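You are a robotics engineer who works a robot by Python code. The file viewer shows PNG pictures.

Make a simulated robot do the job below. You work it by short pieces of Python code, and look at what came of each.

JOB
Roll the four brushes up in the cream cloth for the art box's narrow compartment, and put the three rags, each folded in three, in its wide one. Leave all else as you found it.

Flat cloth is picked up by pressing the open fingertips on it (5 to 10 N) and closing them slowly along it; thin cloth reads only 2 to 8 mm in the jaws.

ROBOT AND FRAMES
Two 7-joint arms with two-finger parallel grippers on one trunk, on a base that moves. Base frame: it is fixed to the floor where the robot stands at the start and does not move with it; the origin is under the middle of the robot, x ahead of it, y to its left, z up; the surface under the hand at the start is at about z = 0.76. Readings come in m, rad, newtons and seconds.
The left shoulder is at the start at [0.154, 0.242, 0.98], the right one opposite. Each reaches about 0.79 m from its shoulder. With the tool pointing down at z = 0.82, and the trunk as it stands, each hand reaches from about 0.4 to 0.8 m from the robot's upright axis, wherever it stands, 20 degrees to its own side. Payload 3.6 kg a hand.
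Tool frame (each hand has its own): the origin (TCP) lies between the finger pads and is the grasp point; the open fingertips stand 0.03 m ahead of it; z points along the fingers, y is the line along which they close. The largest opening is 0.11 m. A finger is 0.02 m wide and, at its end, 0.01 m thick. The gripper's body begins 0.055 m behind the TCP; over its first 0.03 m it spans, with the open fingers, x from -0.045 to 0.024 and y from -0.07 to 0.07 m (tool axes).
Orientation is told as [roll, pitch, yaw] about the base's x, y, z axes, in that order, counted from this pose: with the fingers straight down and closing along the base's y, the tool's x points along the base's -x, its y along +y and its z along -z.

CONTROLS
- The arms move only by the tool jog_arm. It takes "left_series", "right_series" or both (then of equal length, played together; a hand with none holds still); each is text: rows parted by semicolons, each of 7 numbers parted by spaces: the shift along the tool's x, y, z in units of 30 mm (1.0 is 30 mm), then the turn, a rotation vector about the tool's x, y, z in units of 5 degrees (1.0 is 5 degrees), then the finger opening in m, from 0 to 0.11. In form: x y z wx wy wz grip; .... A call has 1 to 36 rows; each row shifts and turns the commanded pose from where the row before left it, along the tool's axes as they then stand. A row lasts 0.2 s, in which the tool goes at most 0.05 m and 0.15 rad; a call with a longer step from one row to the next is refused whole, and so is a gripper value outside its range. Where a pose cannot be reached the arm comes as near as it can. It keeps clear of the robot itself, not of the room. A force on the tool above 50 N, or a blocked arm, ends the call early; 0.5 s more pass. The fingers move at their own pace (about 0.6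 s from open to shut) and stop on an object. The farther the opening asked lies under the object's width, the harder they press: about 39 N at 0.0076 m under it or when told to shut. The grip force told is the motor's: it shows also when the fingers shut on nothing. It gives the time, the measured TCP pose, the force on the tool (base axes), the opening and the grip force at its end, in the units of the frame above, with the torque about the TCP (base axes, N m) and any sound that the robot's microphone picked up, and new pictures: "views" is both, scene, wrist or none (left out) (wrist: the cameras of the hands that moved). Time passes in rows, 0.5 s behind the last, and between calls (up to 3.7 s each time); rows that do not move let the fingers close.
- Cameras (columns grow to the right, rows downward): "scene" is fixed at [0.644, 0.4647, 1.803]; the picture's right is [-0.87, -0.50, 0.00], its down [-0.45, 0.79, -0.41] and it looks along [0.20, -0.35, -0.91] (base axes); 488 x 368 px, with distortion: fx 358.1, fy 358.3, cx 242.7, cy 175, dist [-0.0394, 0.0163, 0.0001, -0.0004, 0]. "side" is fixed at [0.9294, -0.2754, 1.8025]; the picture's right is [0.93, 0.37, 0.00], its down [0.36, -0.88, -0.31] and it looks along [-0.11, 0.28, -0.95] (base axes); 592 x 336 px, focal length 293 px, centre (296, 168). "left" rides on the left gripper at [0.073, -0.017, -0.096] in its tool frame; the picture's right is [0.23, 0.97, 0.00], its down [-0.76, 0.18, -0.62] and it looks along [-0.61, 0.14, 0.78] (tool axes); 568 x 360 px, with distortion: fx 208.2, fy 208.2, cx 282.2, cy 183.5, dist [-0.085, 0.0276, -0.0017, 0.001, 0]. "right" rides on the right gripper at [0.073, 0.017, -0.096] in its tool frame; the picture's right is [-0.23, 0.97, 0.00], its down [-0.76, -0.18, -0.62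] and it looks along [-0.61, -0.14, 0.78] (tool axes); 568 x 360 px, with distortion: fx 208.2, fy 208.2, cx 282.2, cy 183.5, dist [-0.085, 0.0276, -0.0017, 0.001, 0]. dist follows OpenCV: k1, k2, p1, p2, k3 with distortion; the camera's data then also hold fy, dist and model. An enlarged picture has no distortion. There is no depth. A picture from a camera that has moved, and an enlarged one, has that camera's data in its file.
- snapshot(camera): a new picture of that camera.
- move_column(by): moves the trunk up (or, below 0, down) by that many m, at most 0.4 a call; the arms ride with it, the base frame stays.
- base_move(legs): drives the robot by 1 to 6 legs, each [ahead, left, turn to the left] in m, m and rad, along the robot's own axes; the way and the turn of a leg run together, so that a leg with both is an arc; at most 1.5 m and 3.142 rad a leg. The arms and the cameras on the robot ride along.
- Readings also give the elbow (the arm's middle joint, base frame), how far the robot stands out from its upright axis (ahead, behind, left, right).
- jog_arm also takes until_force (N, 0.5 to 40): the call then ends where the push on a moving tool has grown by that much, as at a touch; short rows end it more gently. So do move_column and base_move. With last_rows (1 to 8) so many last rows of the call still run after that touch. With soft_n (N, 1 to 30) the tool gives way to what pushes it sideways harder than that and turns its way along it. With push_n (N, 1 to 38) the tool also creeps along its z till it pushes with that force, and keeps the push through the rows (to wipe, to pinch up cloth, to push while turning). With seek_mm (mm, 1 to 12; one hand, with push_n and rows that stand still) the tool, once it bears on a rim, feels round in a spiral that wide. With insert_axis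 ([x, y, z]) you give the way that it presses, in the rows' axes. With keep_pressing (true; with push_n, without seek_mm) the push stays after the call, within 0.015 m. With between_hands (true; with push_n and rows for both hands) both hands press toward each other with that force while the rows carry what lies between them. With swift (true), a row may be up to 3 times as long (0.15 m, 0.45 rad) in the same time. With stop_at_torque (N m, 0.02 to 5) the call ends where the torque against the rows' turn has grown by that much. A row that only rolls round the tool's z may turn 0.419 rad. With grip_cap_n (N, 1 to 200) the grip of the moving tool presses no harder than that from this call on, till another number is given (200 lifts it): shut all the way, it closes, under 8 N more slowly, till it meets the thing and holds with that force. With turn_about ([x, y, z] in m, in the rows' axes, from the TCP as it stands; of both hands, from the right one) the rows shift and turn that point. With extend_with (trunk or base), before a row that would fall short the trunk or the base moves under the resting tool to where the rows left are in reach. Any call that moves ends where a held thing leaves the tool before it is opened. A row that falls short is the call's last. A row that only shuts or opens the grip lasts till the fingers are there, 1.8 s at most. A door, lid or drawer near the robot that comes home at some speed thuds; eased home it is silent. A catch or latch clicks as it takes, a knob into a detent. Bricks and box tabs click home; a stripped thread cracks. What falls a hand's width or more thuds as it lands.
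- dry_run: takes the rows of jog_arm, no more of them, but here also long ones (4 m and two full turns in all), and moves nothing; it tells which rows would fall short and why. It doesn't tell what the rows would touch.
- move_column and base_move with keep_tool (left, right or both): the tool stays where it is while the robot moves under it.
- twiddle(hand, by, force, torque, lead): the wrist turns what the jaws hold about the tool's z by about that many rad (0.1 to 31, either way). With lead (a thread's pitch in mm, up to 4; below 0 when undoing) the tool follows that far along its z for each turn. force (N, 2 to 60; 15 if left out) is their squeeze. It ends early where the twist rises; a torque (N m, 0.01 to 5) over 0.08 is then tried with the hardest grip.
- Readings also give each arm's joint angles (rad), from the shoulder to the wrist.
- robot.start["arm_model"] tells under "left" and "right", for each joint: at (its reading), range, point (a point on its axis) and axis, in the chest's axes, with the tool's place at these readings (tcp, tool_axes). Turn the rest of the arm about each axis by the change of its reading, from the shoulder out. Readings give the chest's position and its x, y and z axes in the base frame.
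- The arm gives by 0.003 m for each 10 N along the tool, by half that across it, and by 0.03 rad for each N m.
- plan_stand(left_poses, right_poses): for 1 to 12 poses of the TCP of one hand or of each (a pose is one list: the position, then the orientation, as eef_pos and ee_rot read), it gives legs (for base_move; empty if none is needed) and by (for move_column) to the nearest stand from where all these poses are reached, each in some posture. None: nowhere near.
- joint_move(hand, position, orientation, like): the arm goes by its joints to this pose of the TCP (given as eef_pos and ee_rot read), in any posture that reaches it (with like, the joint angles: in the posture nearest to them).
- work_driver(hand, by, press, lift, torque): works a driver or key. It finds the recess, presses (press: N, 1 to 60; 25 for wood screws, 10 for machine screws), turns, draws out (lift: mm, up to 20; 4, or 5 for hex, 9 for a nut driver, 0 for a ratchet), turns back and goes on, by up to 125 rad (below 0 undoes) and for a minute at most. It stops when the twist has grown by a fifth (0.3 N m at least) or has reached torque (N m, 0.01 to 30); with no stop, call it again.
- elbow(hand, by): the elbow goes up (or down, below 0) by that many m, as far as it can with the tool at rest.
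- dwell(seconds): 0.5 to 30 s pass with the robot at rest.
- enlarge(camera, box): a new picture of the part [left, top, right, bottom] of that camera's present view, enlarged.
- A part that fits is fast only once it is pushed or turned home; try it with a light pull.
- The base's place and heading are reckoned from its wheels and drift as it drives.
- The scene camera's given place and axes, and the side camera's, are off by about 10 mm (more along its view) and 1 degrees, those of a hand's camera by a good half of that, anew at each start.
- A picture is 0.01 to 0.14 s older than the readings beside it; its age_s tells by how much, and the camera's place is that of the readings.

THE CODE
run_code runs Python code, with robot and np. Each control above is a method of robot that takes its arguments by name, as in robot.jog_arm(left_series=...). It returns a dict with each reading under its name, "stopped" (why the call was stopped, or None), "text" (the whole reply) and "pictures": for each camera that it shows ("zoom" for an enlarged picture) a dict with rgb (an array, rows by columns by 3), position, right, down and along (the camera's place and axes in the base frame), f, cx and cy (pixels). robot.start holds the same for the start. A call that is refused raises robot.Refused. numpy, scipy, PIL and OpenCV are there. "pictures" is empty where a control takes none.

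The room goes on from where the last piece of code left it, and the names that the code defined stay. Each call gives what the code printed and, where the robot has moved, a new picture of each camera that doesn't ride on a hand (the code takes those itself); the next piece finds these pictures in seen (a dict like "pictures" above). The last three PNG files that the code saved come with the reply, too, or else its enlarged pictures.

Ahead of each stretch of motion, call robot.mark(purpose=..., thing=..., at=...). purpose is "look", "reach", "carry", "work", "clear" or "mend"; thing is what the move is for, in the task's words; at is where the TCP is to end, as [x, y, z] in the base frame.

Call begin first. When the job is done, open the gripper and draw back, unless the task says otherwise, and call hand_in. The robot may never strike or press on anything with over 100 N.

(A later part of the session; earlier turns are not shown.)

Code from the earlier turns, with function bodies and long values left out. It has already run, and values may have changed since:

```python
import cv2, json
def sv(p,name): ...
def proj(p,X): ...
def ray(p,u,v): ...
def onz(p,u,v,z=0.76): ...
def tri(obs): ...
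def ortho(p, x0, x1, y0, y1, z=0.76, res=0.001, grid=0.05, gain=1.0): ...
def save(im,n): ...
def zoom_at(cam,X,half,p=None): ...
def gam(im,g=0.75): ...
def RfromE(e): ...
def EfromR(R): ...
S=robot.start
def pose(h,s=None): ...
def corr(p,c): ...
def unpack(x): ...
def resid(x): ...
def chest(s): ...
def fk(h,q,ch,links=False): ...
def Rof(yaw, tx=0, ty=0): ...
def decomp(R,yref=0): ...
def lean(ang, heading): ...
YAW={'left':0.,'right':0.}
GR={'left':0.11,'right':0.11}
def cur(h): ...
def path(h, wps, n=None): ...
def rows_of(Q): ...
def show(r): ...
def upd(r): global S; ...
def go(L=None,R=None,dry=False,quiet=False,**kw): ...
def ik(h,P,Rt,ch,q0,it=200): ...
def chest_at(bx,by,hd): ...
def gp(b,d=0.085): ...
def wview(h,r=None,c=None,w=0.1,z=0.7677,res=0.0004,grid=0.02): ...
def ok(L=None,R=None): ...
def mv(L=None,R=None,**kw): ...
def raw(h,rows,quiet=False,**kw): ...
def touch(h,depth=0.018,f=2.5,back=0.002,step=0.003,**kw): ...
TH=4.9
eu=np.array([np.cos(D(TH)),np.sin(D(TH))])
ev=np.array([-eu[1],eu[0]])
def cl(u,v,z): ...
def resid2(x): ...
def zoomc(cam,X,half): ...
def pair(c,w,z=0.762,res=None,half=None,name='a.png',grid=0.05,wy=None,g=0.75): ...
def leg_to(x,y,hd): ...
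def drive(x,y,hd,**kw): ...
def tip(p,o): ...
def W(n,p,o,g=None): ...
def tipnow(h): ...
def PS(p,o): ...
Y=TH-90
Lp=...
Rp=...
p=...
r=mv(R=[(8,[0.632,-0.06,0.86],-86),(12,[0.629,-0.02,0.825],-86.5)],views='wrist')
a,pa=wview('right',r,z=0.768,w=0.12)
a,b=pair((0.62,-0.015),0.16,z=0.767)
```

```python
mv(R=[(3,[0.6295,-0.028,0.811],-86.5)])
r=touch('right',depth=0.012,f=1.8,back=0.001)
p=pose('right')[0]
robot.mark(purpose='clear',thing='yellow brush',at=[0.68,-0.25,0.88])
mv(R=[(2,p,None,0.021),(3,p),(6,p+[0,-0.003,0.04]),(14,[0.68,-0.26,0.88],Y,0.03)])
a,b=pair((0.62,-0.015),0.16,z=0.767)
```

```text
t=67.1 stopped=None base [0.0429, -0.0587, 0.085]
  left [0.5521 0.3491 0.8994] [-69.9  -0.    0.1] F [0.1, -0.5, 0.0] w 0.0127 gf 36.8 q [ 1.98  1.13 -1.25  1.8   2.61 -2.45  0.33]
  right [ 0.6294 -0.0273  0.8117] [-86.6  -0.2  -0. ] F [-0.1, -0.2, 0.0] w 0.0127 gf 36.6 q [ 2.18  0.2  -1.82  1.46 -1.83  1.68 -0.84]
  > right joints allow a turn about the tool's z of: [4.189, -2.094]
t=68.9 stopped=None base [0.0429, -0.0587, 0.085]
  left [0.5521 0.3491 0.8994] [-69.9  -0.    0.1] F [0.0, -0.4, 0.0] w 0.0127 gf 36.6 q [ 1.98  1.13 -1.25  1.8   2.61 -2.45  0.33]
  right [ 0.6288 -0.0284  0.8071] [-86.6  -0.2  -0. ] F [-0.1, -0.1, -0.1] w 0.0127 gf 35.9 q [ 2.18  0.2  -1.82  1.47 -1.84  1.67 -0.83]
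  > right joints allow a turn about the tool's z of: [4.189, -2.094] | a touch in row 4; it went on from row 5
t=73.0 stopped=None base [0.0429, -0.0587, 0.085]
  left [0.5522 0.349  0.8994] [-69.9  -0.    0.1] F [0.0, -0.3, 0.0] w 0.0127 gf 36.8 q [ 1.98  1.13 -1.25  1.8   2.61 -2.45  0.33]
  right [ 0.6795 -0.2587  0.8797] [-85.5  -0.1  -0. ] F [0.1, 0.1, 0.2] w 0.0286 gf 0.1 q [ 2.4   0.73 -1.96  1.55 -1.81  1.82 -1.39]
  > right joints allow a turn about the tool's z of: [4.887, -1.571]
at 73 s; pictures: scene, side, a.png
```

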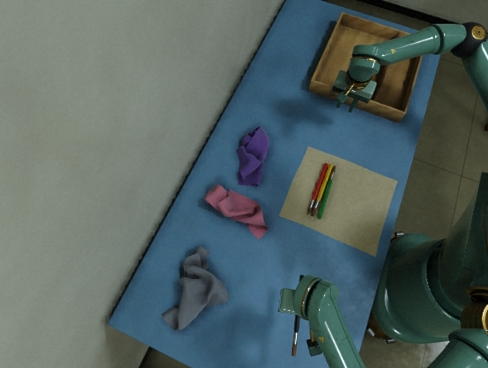

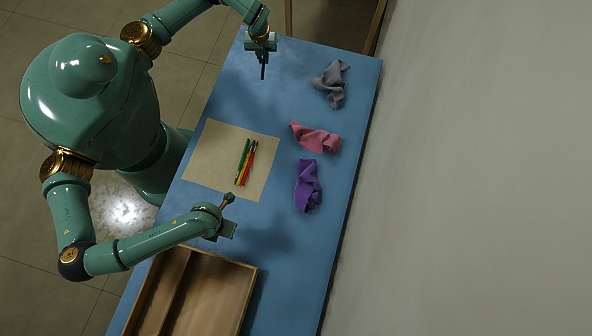

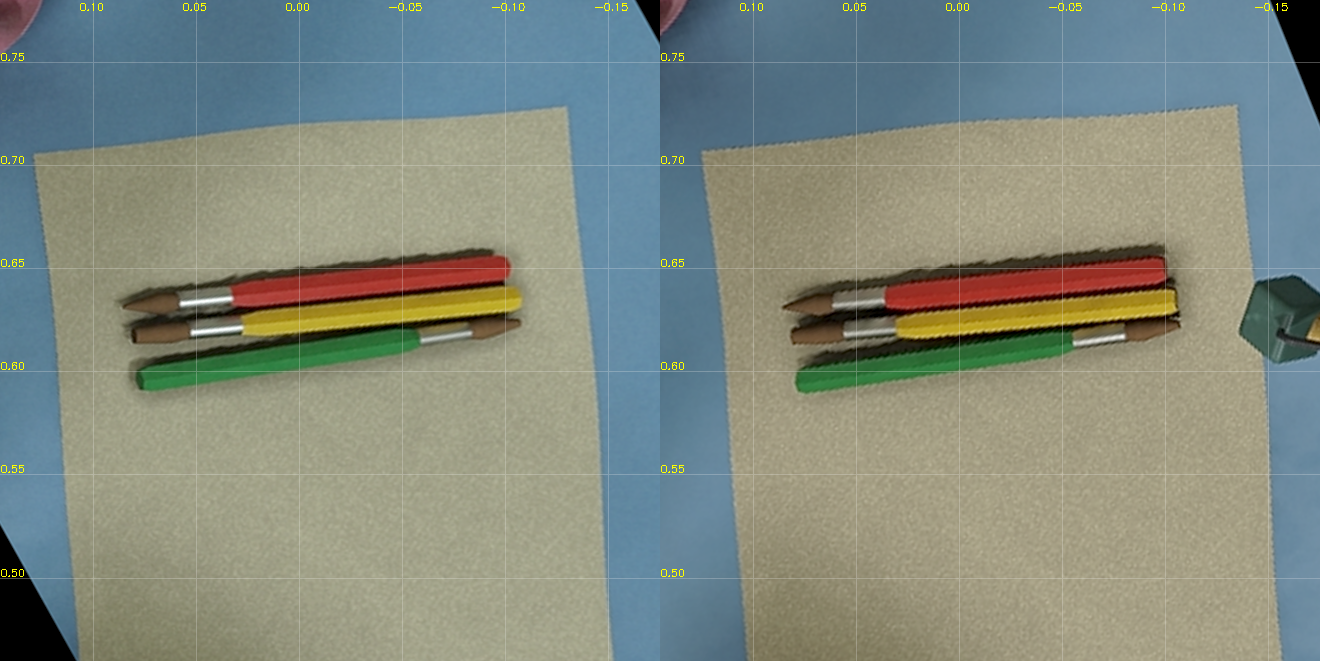

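```python
robot.mark(purpose='carry',thing='dark brush',at=[0.638,-0.024,0.80])
r=mv(L=[(10,[0.63,0.03,0.86],-84),(15,[0.638,-0.024,0.812],-84.8)],views='wrist')
a,pa=wview('left',r,z=0.768,w=0.12); save(a,'b.png'); sv(pa,'c.png')
a,b=pair((0.62,-0.015),0.16,z=0.78)
```

```text
t=76.5 stopped=None base [0.0429, -0.0587, 0.085]
  left [ 0.6379 -0.0247  0.8122] [-84.8   0.1   0.1] F [0.0, -0.2, -0.1] w 0.0127 gf 36.7 q [ 1.83  0.08 -1.32  1.32  2.18 -2.22  0.43]
  right [ 0.6795 -0.2588  0.8797] [-85.5  -0.1  -0. ] F [-0.2, -0.1, -0.1] w 0.0286 gf 0.1 q [ 2.4   0.73 -1.96  1.55 -1.81  1.82 -1.39]
  > left joints allow a turn about the tool's z of: [3.665, -3.316]
at 77 s; pictures: scene, side, b.png, c.png, a.png
```

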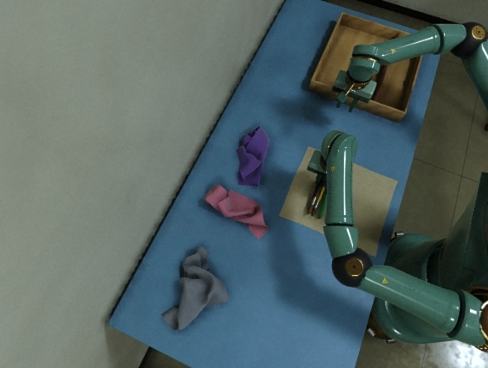

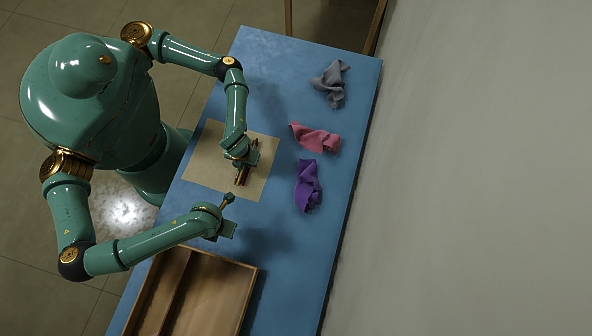

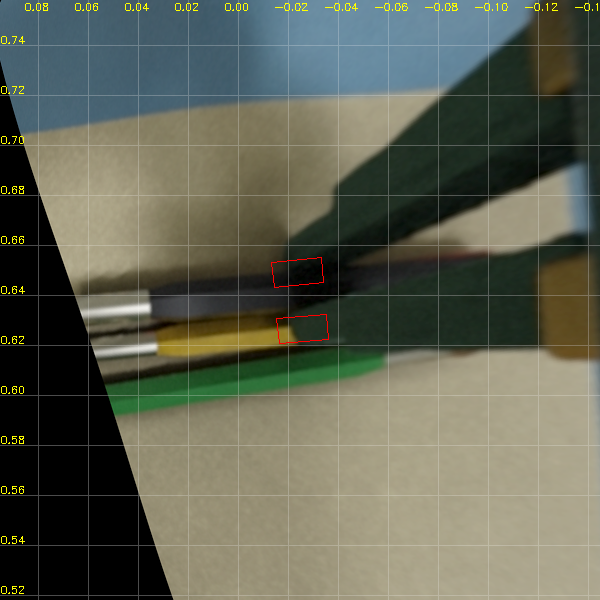

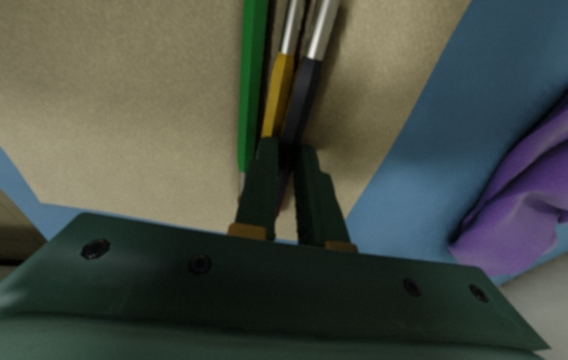

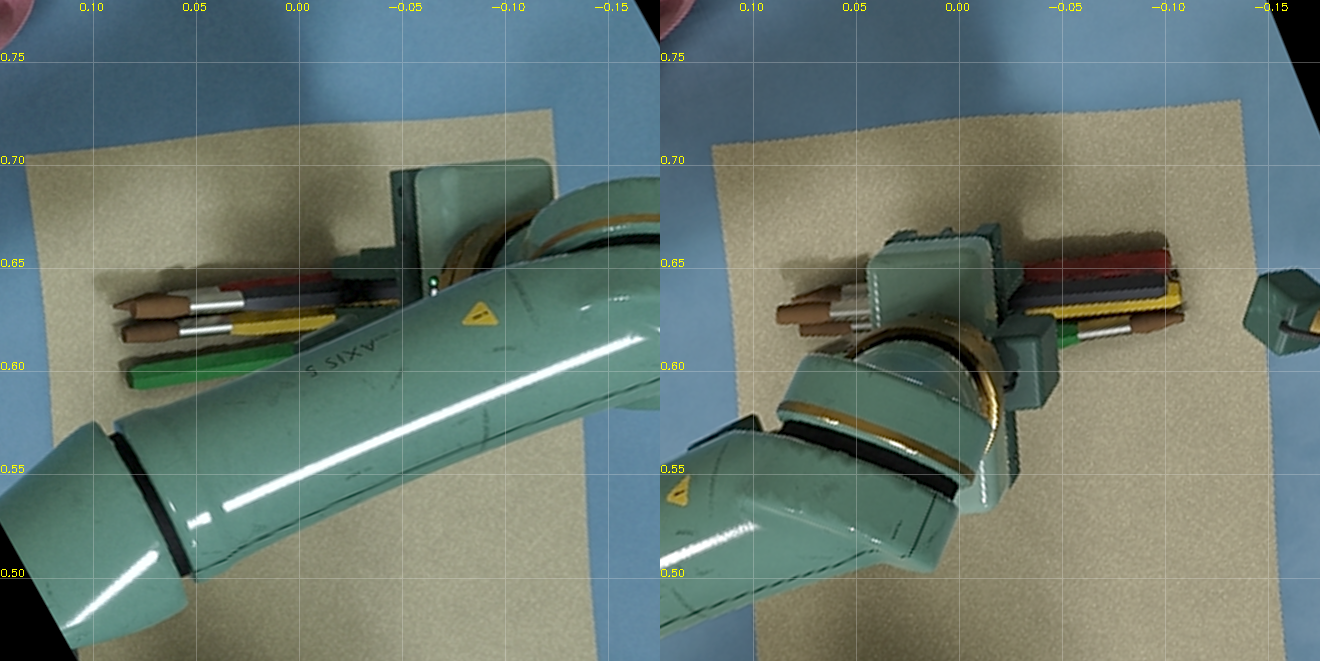

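```python
mv(L=[(2,[0.636,-0.0245,0.806],-84.8)])
r=touch('left',depth=0.012,f=1.8,back=0.001)
p=pose('left')[0]
robot.mark(purpose='clear',thing='dark brush',at=list(p+[0,0.003,0.035]))
mv(L=[(2,p,None,0.021),(3,p),(6,p+[0.003,0.003,0.035])])
robot.mark(purpose='reach',thing='cream cloth',at=[0.695,0.088,0.79])
r=mv(L=[(5,[0.68,0.08,0.835],Y,0.03),(9,[0.695,0.088,0.805])],R=[(6,[0.712,-0.125,0.84],Y,0.03),(10,[0.717,-0.10,0.808])],views='wrist')
a,pa=wview('left',r,z=0.758,w=0.08); b,pb=wview('right',r,z=0.762,w=0.08); save(np.hstack([a,b]),'b.png')
a,b=pair((0.65,-0.015),0.16,z=0.762)
```

```text
t=77.5 stopped=None base [0.0429, -0.0587, 0.085]
  left [ 0.6362 -0.0234  0.806 ] [-84.7  -0.3  -0.1] F [0.7, 0.2, 0.1] w 0.0127 gf 36.5 q [ 1.82  0.09 -1.32  1.34  2.15 -2.2   0.43]
  right [ 0.6795 -0.2587  0.8798] [-85.5  -0.1  -0. ] F [-0.1, -0.1, -0.1] w 0.0286 gf 0.1 q [ 2.4   0.73 -1.96  1.55 -1.81  1.82 -1.39]
  > left joints allow a turn about the tool's z of: [3.665, -3.316]
t=79.4 stopped=None base [0.0429, -0.0587, 0.085]
  left [ 0.6362 -0.0233  0.8009] [-84.7  -0.3  -0.1] F [0.0, -0.4, 0.2] w 0.0127 gf 36.4 q [ 1.81  0.09 -1.32  1.34  2.14 -2.2   0.42]
  right [ 0.6795 -0.2588  0.8798] [-85.5  -0.1  -0. ] F [-0.2, -0.1, 0.0] w 0.0286 gf 0.1 q [ 2.4   0.73 -1.96  1.55 -1.81  1.82 -1.39]
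  > left joints allow a turn about the tool's z of: [3.665, -3.316] | a touch in row 4; it went on from row 5
t=81.0 stopped=None base [0.0429, -0.0587, 0.085]
  left [ 0.6395 -0.0214  0.8359] [-84.8  -0.3  -0. ] F [0.3, -0.3, 0.1] w 0.0227 gf 0.0 q [ 1.89  0.09 -1.32  1.31  2.24 -2.23  0.44]
  right [ 0.6795 -0.2588  0.8797] [-85.5  -0.1  -0. ] F [-0.2, -0.1, -0.1] w 0.0286 gf 0.0 q [ 2.4   0.73 -1.96  1.55 -1.81  1.82 -1.39]
  > left joints allow a turn about the tool's z of: [3.84, -3.316]
t=83.4 stopped=None base [0.0429, -0.0587, 0.085]
  left [0.6948 0.0889 0.8055] [-85.1   0.1  -0.1] F [0.0, -0.4, 0.2] w 0.03 gf 0.2 q [ 1.78  0.25 -1.21  1.21  2.11 -2.26  0.14]
  right [ 0.7168 -0.1     0.8081] [-85.1  -0.1  -0.1] F [-0.2, 0.0, 0.1] w 0.0286 gf 0.1 q [ 2.16  0.27 -1.88  1.18 -1.81  1.7  -1.23]
  > left joints allow a turn about the tool's z of: [3.316, -3.491] | right joints allow a turn about the tool's z of: [4.363, -1.745]
at 83 s; pictures: scene, side, b.png, a.png
```

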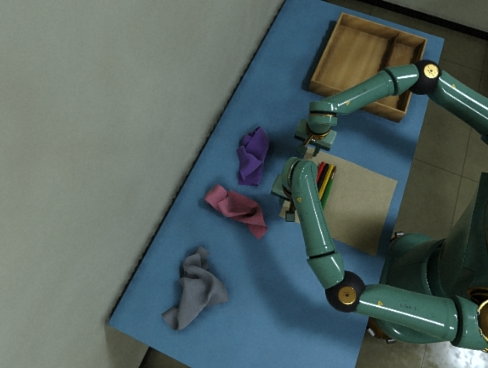

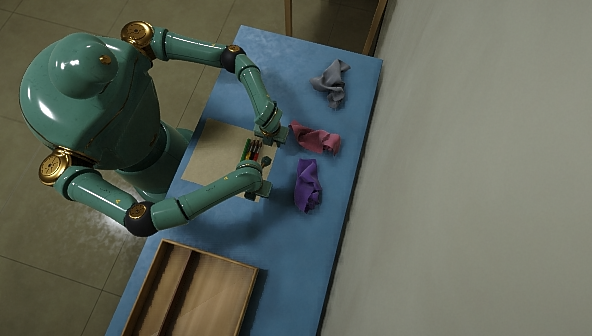

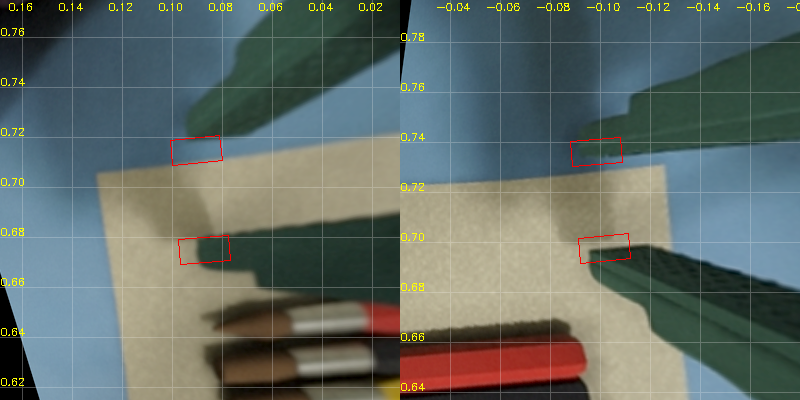

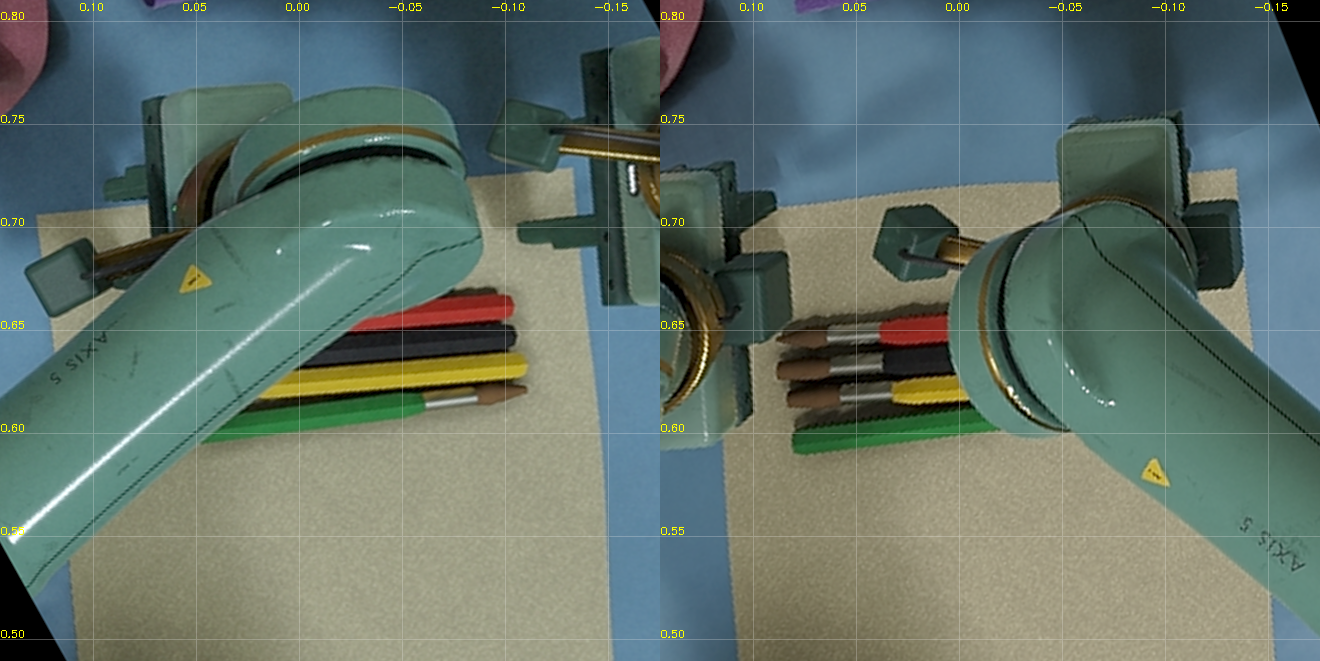

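```python
def pinch(hs,f=7,shift=None,n=6,pre=3,w1=0.0,**kw):
    # hs: hands; shift: dict hand-> world xy shift during closing
    a={}
    for h in hs:
        R=pose(h)[1]; w0=GR[h]; sh=np.zeros(3)
        if shift and h in shift: sh[:2]=shift[h]
        d=R.T@sh/n/0.03
        rows=[[0,0,0,0,0,0,w0]]*pre+[[*d,0,0,0,w0+(w1-w0)*(i+1)/n] for i in range(n)]+[[0,0,0,0,0,0,w1]]*2
        a[h+'_series']='; '.join(' '.join('%.4f'%x for x in w) for w in rows); GR[h]=w1
    r=robot.jog_arm(**a,push_n=f,**kw); upd(r); show(r); return r
mv(L=[(2,[0.685,0.089,0.799]),(4,[0.6845,0.089,0.7905])],R=[(2,[0.7035,-0.10,0.803]),(4,[0.703,-0.10,0.795])])
r=pinch(['left','right'],shift={'left':-0.013*eu,'right':-0.013*eu},views='wrist')
def wz(h,box=(170,90,400,235)):
    return gam(robot.enlarge(camera=h,box=list(box))['pictures']['zoom']['rgb'])
save(np.hstack([wz('left'),wz('right')]),'b.png')
a,b=pair((0.65,-0.015),0.16,z=0.762)
```

```text
t=84.6 stopped=None base [0.0429, -0.0587, 0.085]
  left [0.6845 0.0885 0.79  ] [-85.1   0.1  -0.1] F [0.3, -0.2, 0.1] w 0.03 gf 0.0 q [ 1.75  0.28 -1.22  1.28  2.09 -2.24  0.16]
  right [ 0.7032 -0.1001  0.7953] [-85.1   0.   -0.2] F [-0.1, -0.2, 0.0] w 0.0286 gf 0.1 q [ 2.15  0.3  -1.88  1.27 -1.82  1.66 -1.15]
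  > left joints allow a turn about the tool's z of: [3.491, -3.491] | right joints allow a turn about the tool's z of: [4.538, -1.745]
t=87.0 stopped=None base [0.0429, -0.0587, 0.085]
  left [0.6714 0.0876 0.787 ] [-85.    0.   -0.3] F [0.1, 1.2, 9.8] w 0.0016 gf 39.4 q [ 1.74  0.31 -1.23  1.35  2.09 -2.23  0.2 ]
  right [ 0.6907 -0.1008  0.7931] [-85.2   0.1  -0.1] F [1.2, 0.4, 4.3] w 0.0016 gf 38.6 q [ 2.15  0.32 -1.87  1.34 -1.83  1.65 -1.1 ]
  > left joints allow a turn about the tool's z of: [3.491, -3.491] | right joints allow a turn about the tool's z of: [4.538, -1.92]
at 87 s; pictures: scene, side, b.png, a.png
```

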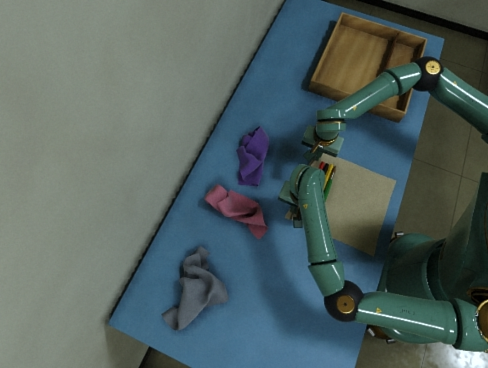

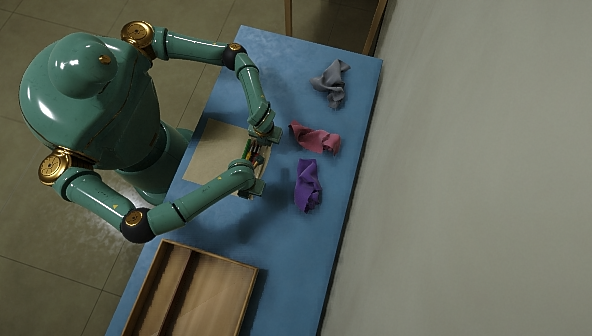

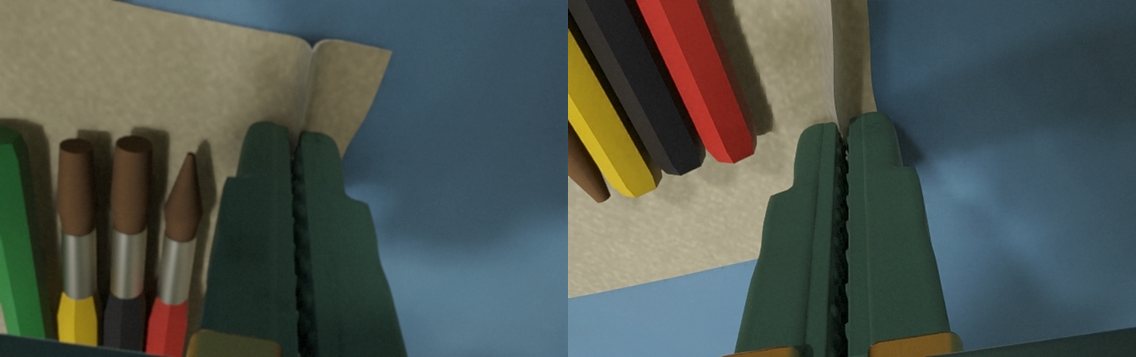

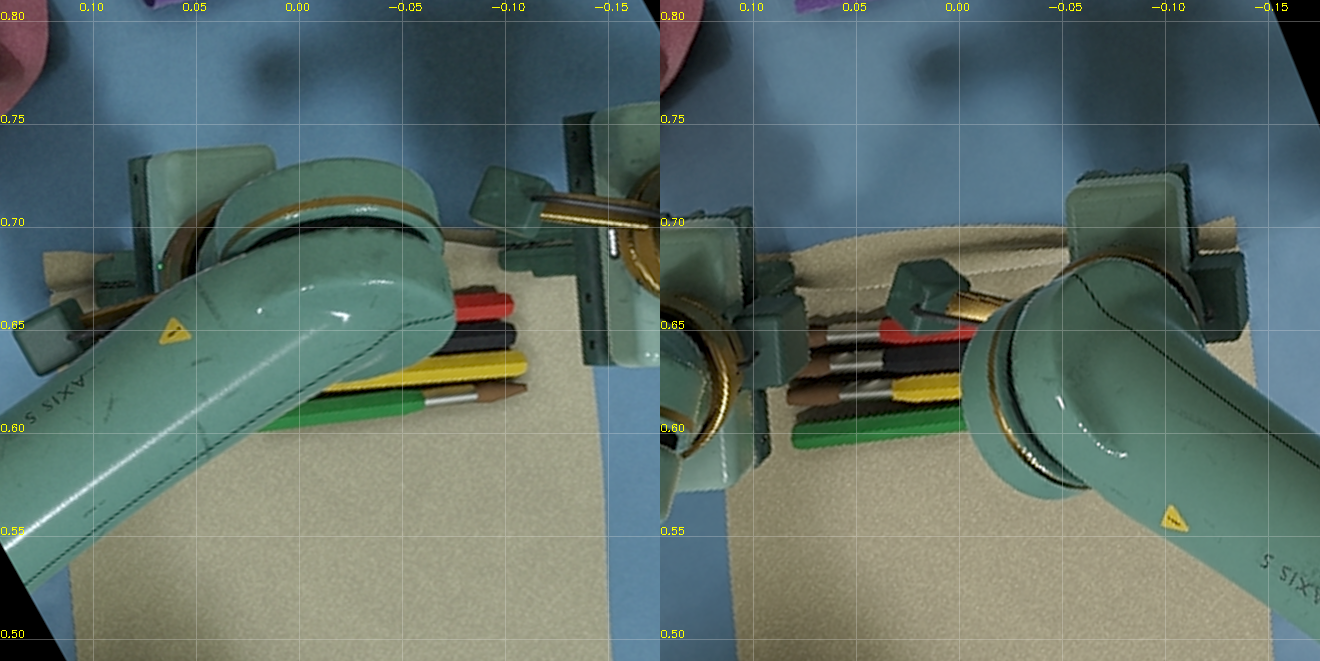

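```python
T0={h:tipnow(h) for h in YAW}; print(T0)
def uz(du,dz,dv=0): return np.r_[du*eu+dv*ev,dz]
def foldwps(h,spec,sc=1.0,head=TH,yaw=Y): return [W(n,T0[h]+uz(du*sc,dz),(yaw,*lean(l,head))) for n,du,dz,l in spec]
spec=[(3,-0.003,0.015,6),(6,-0.018,0.031,19),(10,-0.042,0.036,34),(14,-0.064,0.030,44)]
def qtrace(h,wps,every=2):
    Q=path(h,wps); q=np.array(S[h+'_joint angles'])
    for i,v in enumerate(Q):
        q,e1,e2=ik(h,v[:3],Rof(*v[3:6]),chest(S),q)
        if i%every==0 or i==len(Q)-1: print(h,i,np.round(q,2),round(e1,4),round(e2,3))
qtrace('left',foldwps('left',spec),7); qtrace('right',foldwps('right',spec),7)
robot.mark(purpose='work',thing='cream cloth',at=list(foldwps('left',spec)[-1][1]))
r=mv(L=foldwps('left',spec,0.96),R=foldwps('right',spec,1.03),views='wrist')
save(np.hstack([wz('left',(120,40,440,240)),wz('right',(120,40,440,240))]),'b.png')
a,b=pair((0.62,-0.015),0.16,z=0.775)
```

```text
{'left': array([0.6715, 0.0876, 0.757 ]), 'right': array([ 0.6908, -0.1007,  0.7631])}
left 0 [ 1.74  0.31 -1.23  1.35  2.09 -2.23  0.2 ] 0.0 0.0
left 7 [ 1.71  0.47 -1.24  1.87  1.77 -2.15  0.44] 0.0 0.0
left 14 [ 1.63  0.54 -1.38  2.27  1.38 -2.24  0.74] 0.0001 0.0
right 0 [ 2.15  0.32 -1.87  1.33 -1.83  1.65 -1.11] 0.0 0.0
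right 7 [ 2.26  0.48 -1.89  1.87 -2.2   1.49 -0.58] 0.0 0.0
right 14 [ 2.31  0.48 -2.04  2.27 -2.77  1.62 -0.09] 0.0001 0.001
t=90.2 stopped=None base [0.0429, -0.0587, 0.085]
  left [0.5897 0.0801 0.8055] [-85.1   4.  -43.6] F [0.2, -0.3, 0.6] w 0.0016 gf 38.9 q [ 1.62  0.53 -1.38  2.26  1.38 -2.24  0.74]
  right [ 0.604  -0.109   0.8116] [-85.2   3.8 -43.7] F [-0.4, 0.2, 0.0] w 0.0016 gf 39.0 q [ 2.3   0.48 -2.03  2.28 -2.79  1.64 -0.09]
  > left joints allow a turn about the tool's z of: [3.84, -3.491] | right joints allow a turn about the tool's z of: [3.142, -3.665]
at 90 s; pictures: scene, side, b.png, a.png
```

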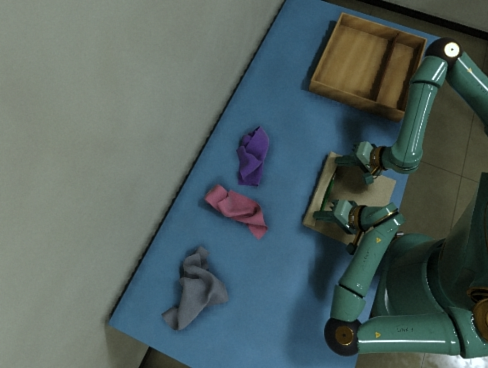

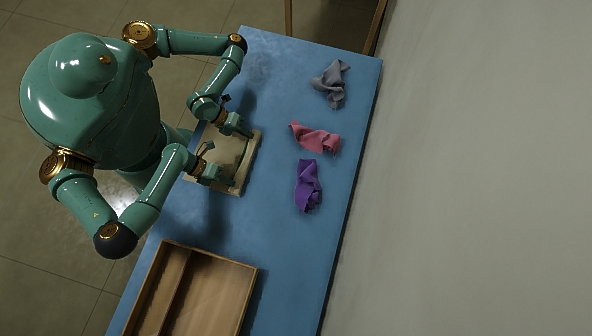

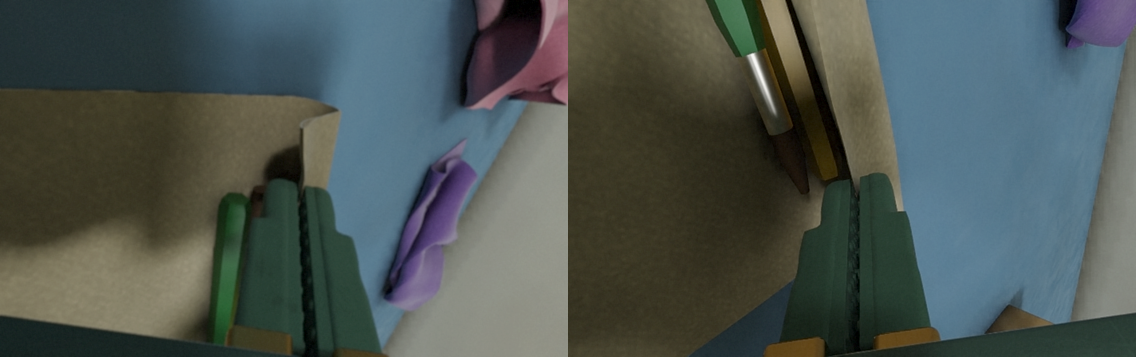

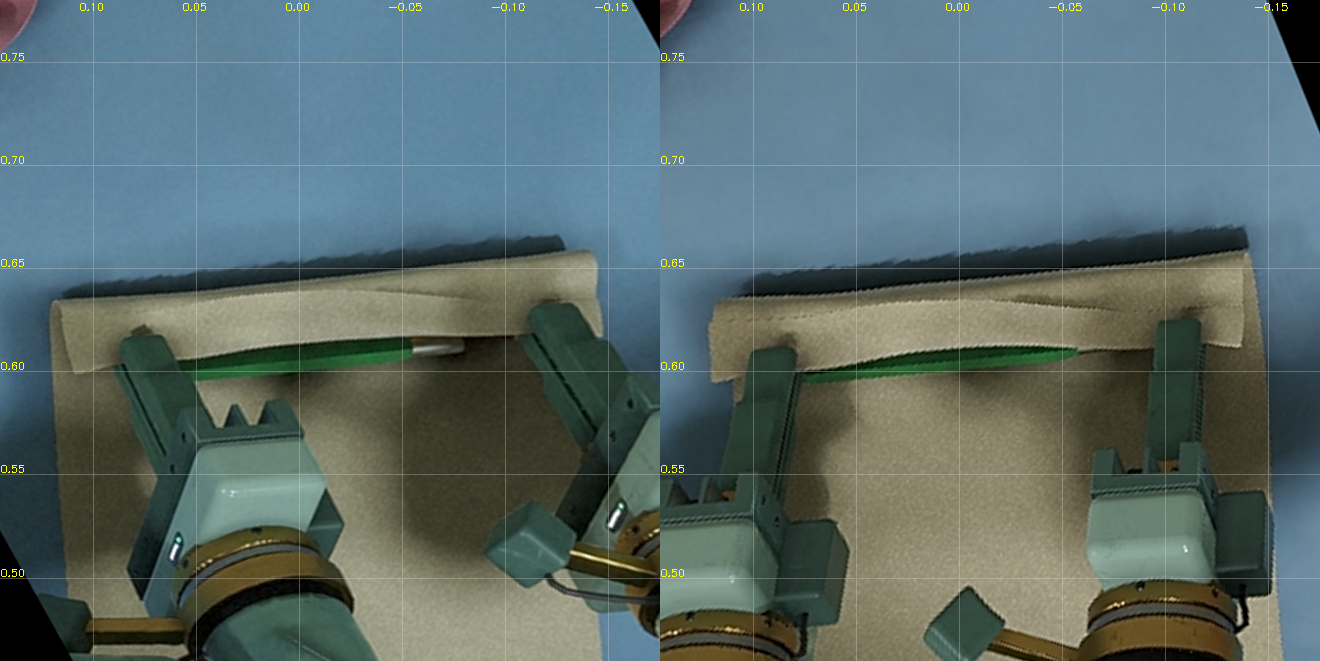

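```python
T0={h:tipnow(h) for h in YAW}
def wp2(h,spec,head=TH,yaw=Y): return [W(n,T0[h]+uz(du,dz),(yaw,*lean(l,head)),g) for n,du,dz,l,g in spec]
spec=[(3,-0.012,-0.001,42,0.0)]
spec2=[(3,-0.012,-0.001,42,0.0),(6,-0.014,0.002,41,0.02),(10,-0.045,0.014,30,0.022),(14,-0.075,0.05,15,0.03)]
qtrace('right',wp2('right',spec2),3)
r=mv(L=wp2('left',spec2),R=wp2('right',spec2),views='wrist')
save(np.hstack([gam(r['pictures']['left']['rgb']),gam(r['pictures']['right']['rgb'])]),'b.png')
a,b=pair((0.62,-0.015),0.16,z=0.775)
```

```text
right 0 [ 2.3   0.48 -2.03  2.28 -2.79  1.63 -0.09] 0.0 0.0
right 3 [ 2.3   0.48 -2.02  2.3  -2.75  1.64 -0.1 ] 0.0 0.0
right 6 [ 2.31  0.49 -2.01  2.3  -2.72  1.64 -0.11] 0.0 0.0
right 9 [ 2.33  0.52 -1.93  2.3  -2.51  1.63 -0.2 ] 0.0 0.0
right 12 [ 2.36  0.55 -1.81  2.23 -2.17  1.65 -0.38] 0.0 0.0
right 14 [ 2.38  0.56 -1.76  2.18 -2.03  1.68 -0.48] 0.0 0.0
t=93.7 stopped=None base [0.0429, -0.0587, 0.085]
  left [0.5273 0.0758 0.8622] [-85.4   0.9 -15.1] F [0.1, -0.1, 0.2] w 0.0297 gf 0.1 q [ 1.94  0.53 -1.32  2.18  2.24 -2.24  0.83]
  right [ 0.5417 -0.114   0.8691] [-84.9   1.1 -15.2] F [-0.1, 0.2, 0.0] w 0.0305 gf 0.0 q [ 2.38  0.56 -1.75  2.19 -2.03  1.7  -0.48]
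  > left joints allow a turn about the tool's z of: [4.189, -2.793] | right joints allow a turn about the tool's z of: [4.014, -2.618]
at 94 s; pictures: scene, side, b.png, a.png
```

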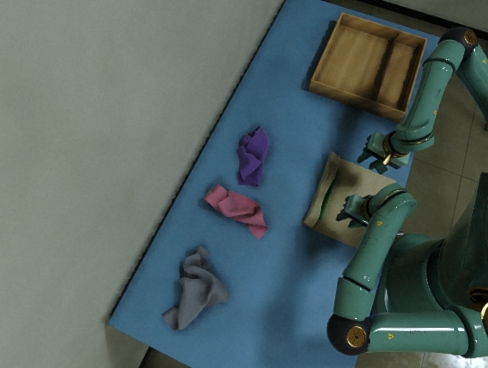

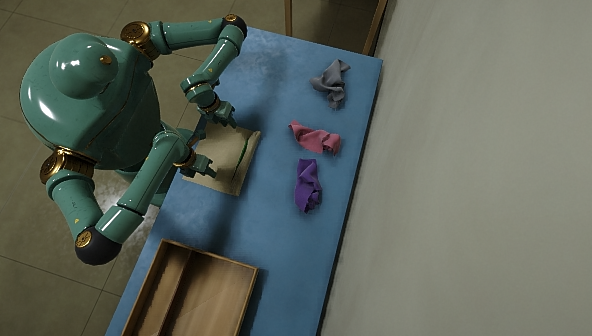

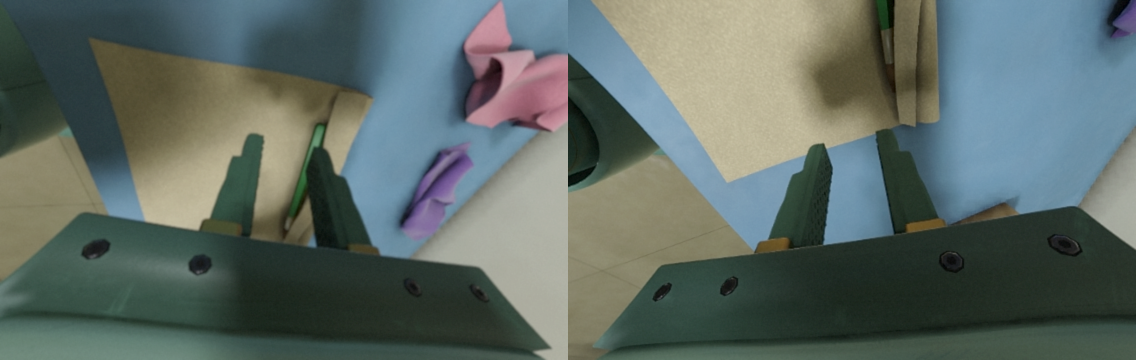

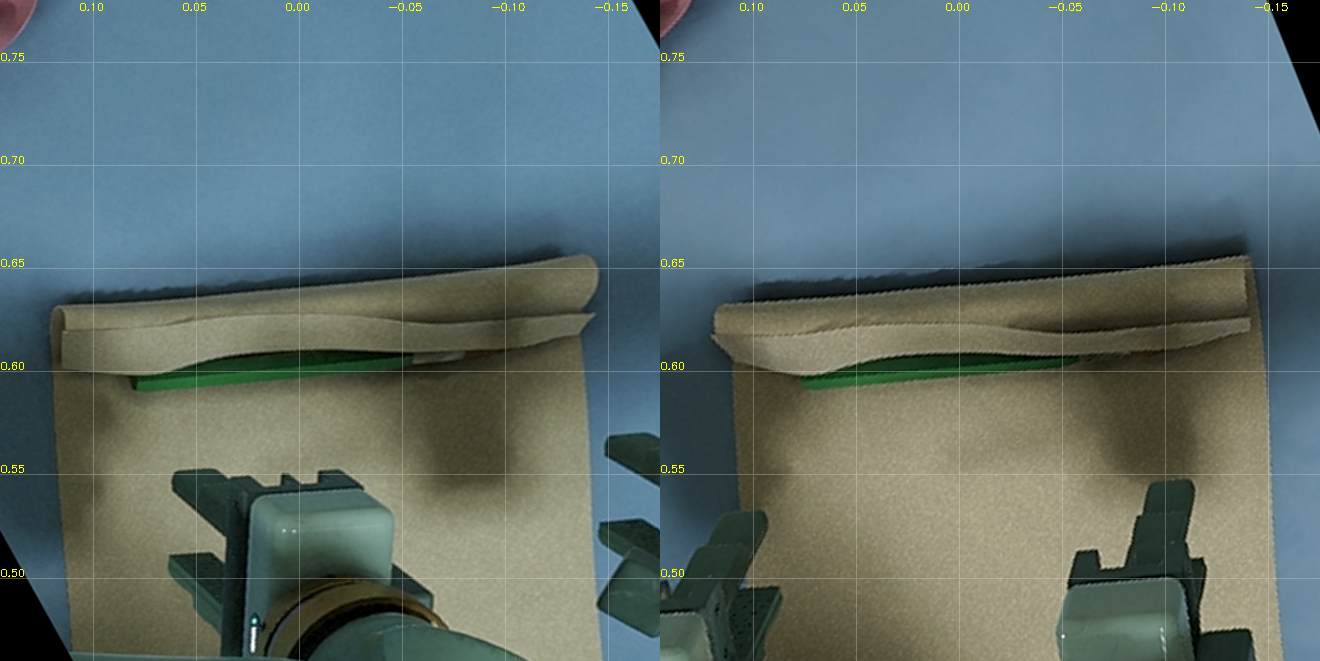

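```python
save(np.vstack([np.hstack([wz('left',(270,60,410,150)),wz('right',(270,50,410,140))]),np.hstack([wz('left',(240,150,380,240)),wz('right',(270,0,410,90))])]),'a.png')
z1=zoomc('scene',[0.62,0.06,0.775],42); z2=zoomc('side',[0.63,-0.1,0.775],50)
save(cv2.resize(gam(z1['rgb']),None,fx=2,fy=2,interpolation=cv2.INTER_CUBIC),'b.png'); save(cv2.resize(gam(z2['rgb']),None,fx=2,fy=2,interpolation=cv2.INTER_CUBIC),'c.png')
```

```text
at 94 s; pictures: a.png, b.png, c.png
```

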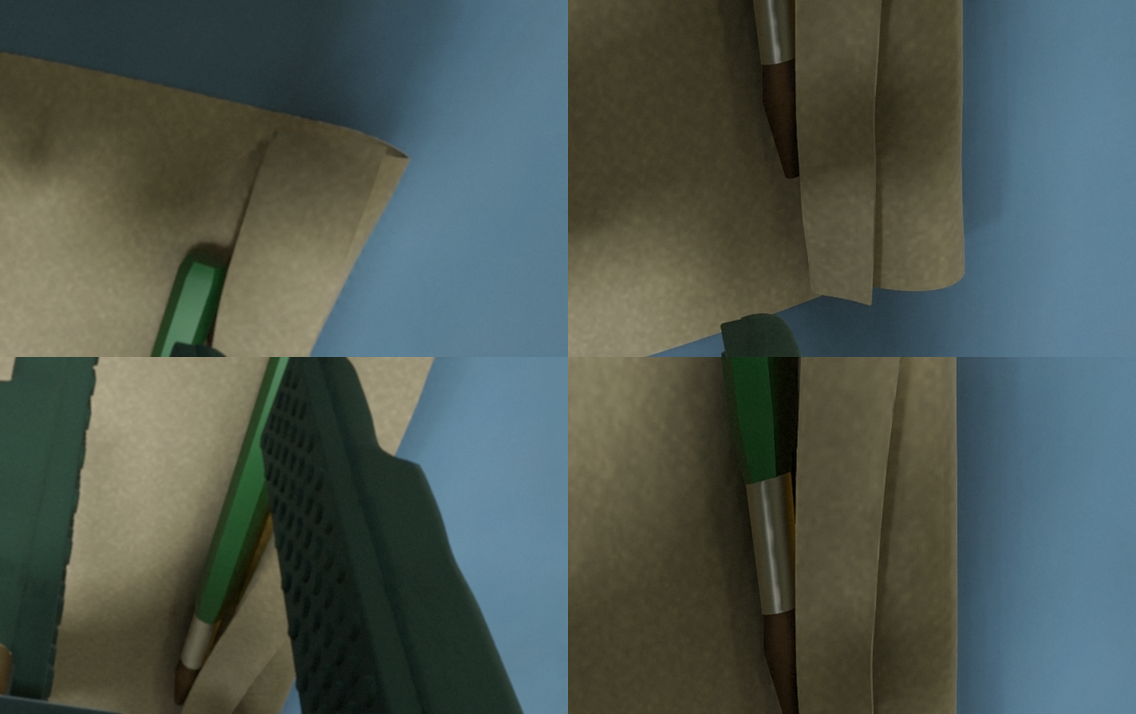

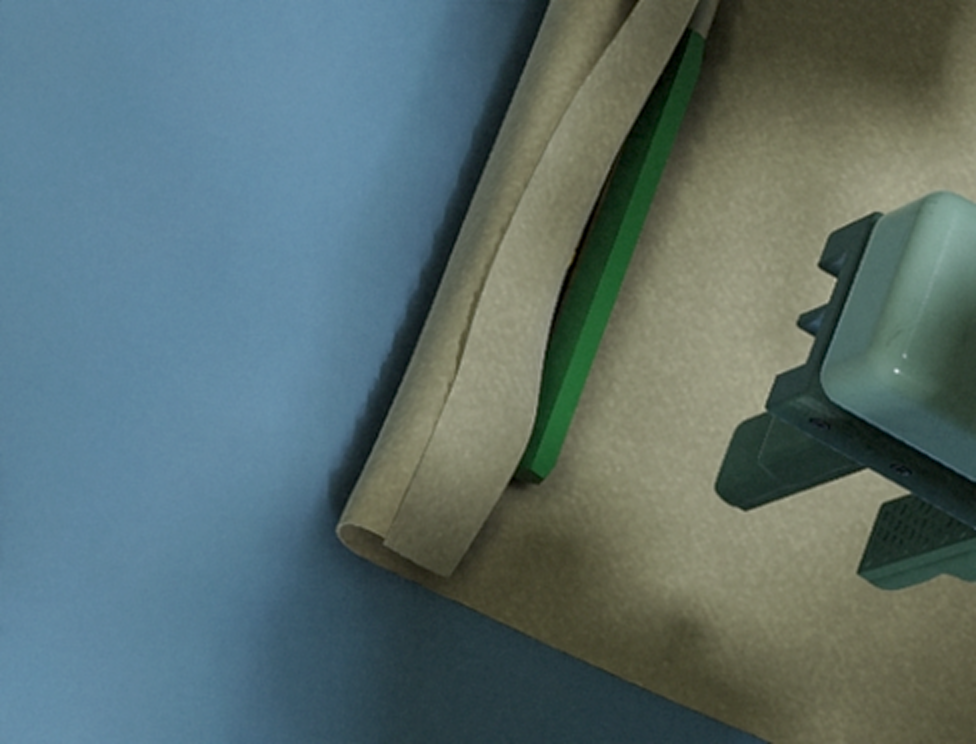

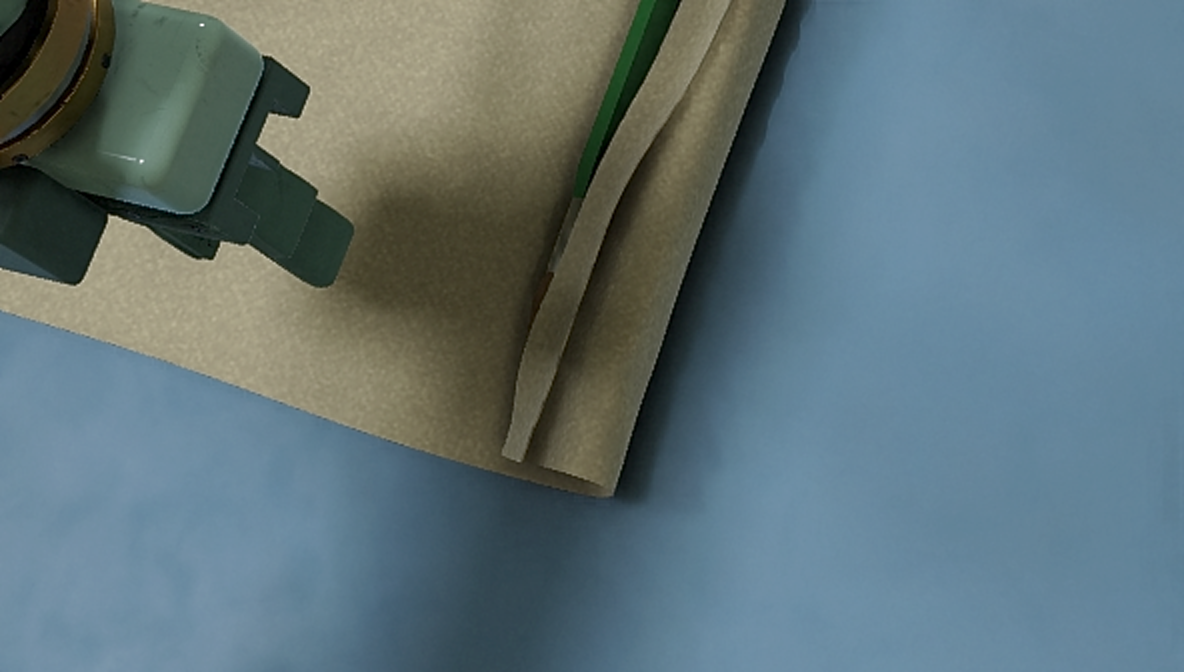

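```python
robot.mark(purpose='reach',thing='cream cloth',at=[0.432,0.068,0.79])
r=mv(L=[(5,[0.45,0.069,0.835],(Y,*lean(3,TH)),0.03),(9,[0.4325,0.068,0.80],Y)],R=[(5,[0.468,-0.121,0.84],(Y,*lean(3,TH)),0.03),(9,[0.451,-0.122,0.805],Y)],views='wrist')
a,pa=wview('left',r,z=0.757,w=0.08); b,pb=wview('right',r,z=0.762,w=0.08); save(np.hstack([a,b]),'b.png')
```

```text
t=95.8 stopped=None base [0.0429, -0.0587, 0.085]
  left [0.4324 0.0684 0.8003] [-85.    0.1   0.1] F [0.4, -0.2, 0.3] w 0.0297 gf 0.0 q [ 1.82  0.54 -1.4   2.35  2.3  -2.13  0.97]
  right [ 0.4509 -0.1222  0.8052] [-85.2   0.1   0.2] F [-0.2, -0.1, 0.0] w 0.0305 gf 0.1 q [ 2.22  0.56 -1.76  2.36 -1.95  1.65 -0.3 ]
  > left joints allow a turn about the tool's z of: [4.363, -2.967] | right joints allow a turn about the tool's z of: [4.014, -2.793]
Traceback (most recent call last):
  File "code37", line 4, in <module>
    a,pa=wview('left',r,z=0.757,w=0.08); b,pb=wview('right',r,z=0.762,w=0.08); save(np.hstack([a,b]),'b.png')
                                                                                    ~~~~~~~~~^^^^^^^
ValueError: all the input array dimensions except for the concatenation axis must match exactly, but along dimension 0, the array at index 0 has size 400 and the array at index 1 has size 401
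at 96 s; pictures: scene, side
```

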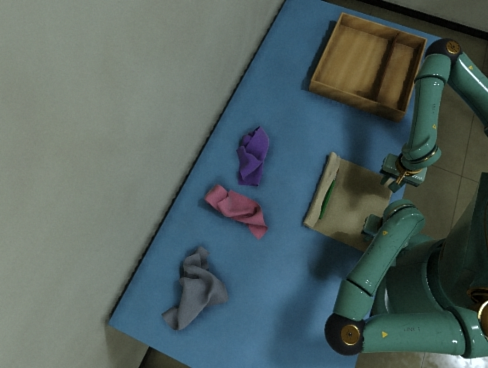

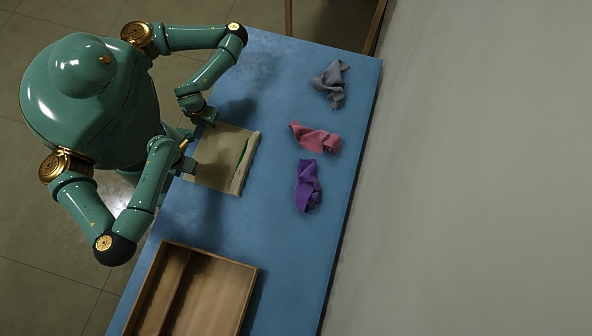

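```python
def hs(*ims):
    H=max(i.shape[0] for i in ims); return np.hstack([cv2.copyMakeBorder(np.ascontiguousarray(i),0,H-i.shape[0],0,0,0) for i in ims])
def vs(*ims):
    Wd=max(i.shape[1] for i in ims); return np.vstack([cv2.copyMakeBorder(np.ascontiguousarray(i),0,0,0,Wd-i.shape[1],0) for i in ims])
save(hs(a,b),'b.png')
```

```text
at 96 s; pictures: b.png
```

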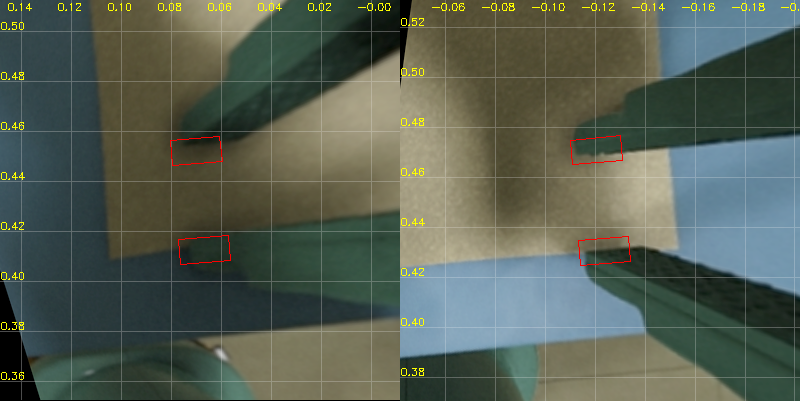

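```python
mv(L=[(3,[0.4348,0.068,0.790])],R=[(3,[0.451,-0.122,0.7945])])
r=pinch(['left','right'],shift={'left':0.013*eu,'right':0.013*eu},views='wrist')
save(hs(wz('left'),wz('right')),'b.png')
```

```text
t=96.7 stopped=None base [0.0429, -0.0587, 0.085]
  left [0.435  0.0679 0.7902] [-85.    0.1   0.1] F [0.1, -0.4, 0.7] w 0.0297 gf 0.5 q [ 1.79  0.54 -1.42  2.34  2.26 -2.13  0.96]
  right [ 0.451  -0.1218  0.7944] [-85.2   0.1   0.2] F [-0.2, -0.1, 0.0] w 0.0305 gf 0.0 q [ 2.19  0.55 -1.78  2.35 -1.98  1.63 -0.29]
  > left joints allow a turn about the tool's z of: [4.363, -3.142] | right joints allow a turn about the tool's z of: [3.84, -2.793]
t=99.2 stopped=None base [0.0429, -0.0587, 0.085]
  left [0.4472 0.0688 0.7897] [-85.2  -0.1   0.2] F [-1.5, -0.5, 6.1] w 0.0016 gf 39.1 q [ 1.78  0.54 -1.4   2.3   2.25 -2.14  0.91]
  right [ 0.4633 -0.1204  0.792 ] [-85.2   0.3   0.4] F [-1.3, -1.4, 8.9] w 0.0016 gf 39.2 q [ 2.18  0.56 -1.8   2.31 -1.97  1.62 -0.33]
  > left joints allow a turn about the tool's z of: [4.363, -3.142] | right joints allow a turn about the tool's z of: [4.014, -2.793]
at 99 s; pictures: scene, side, b.png
```

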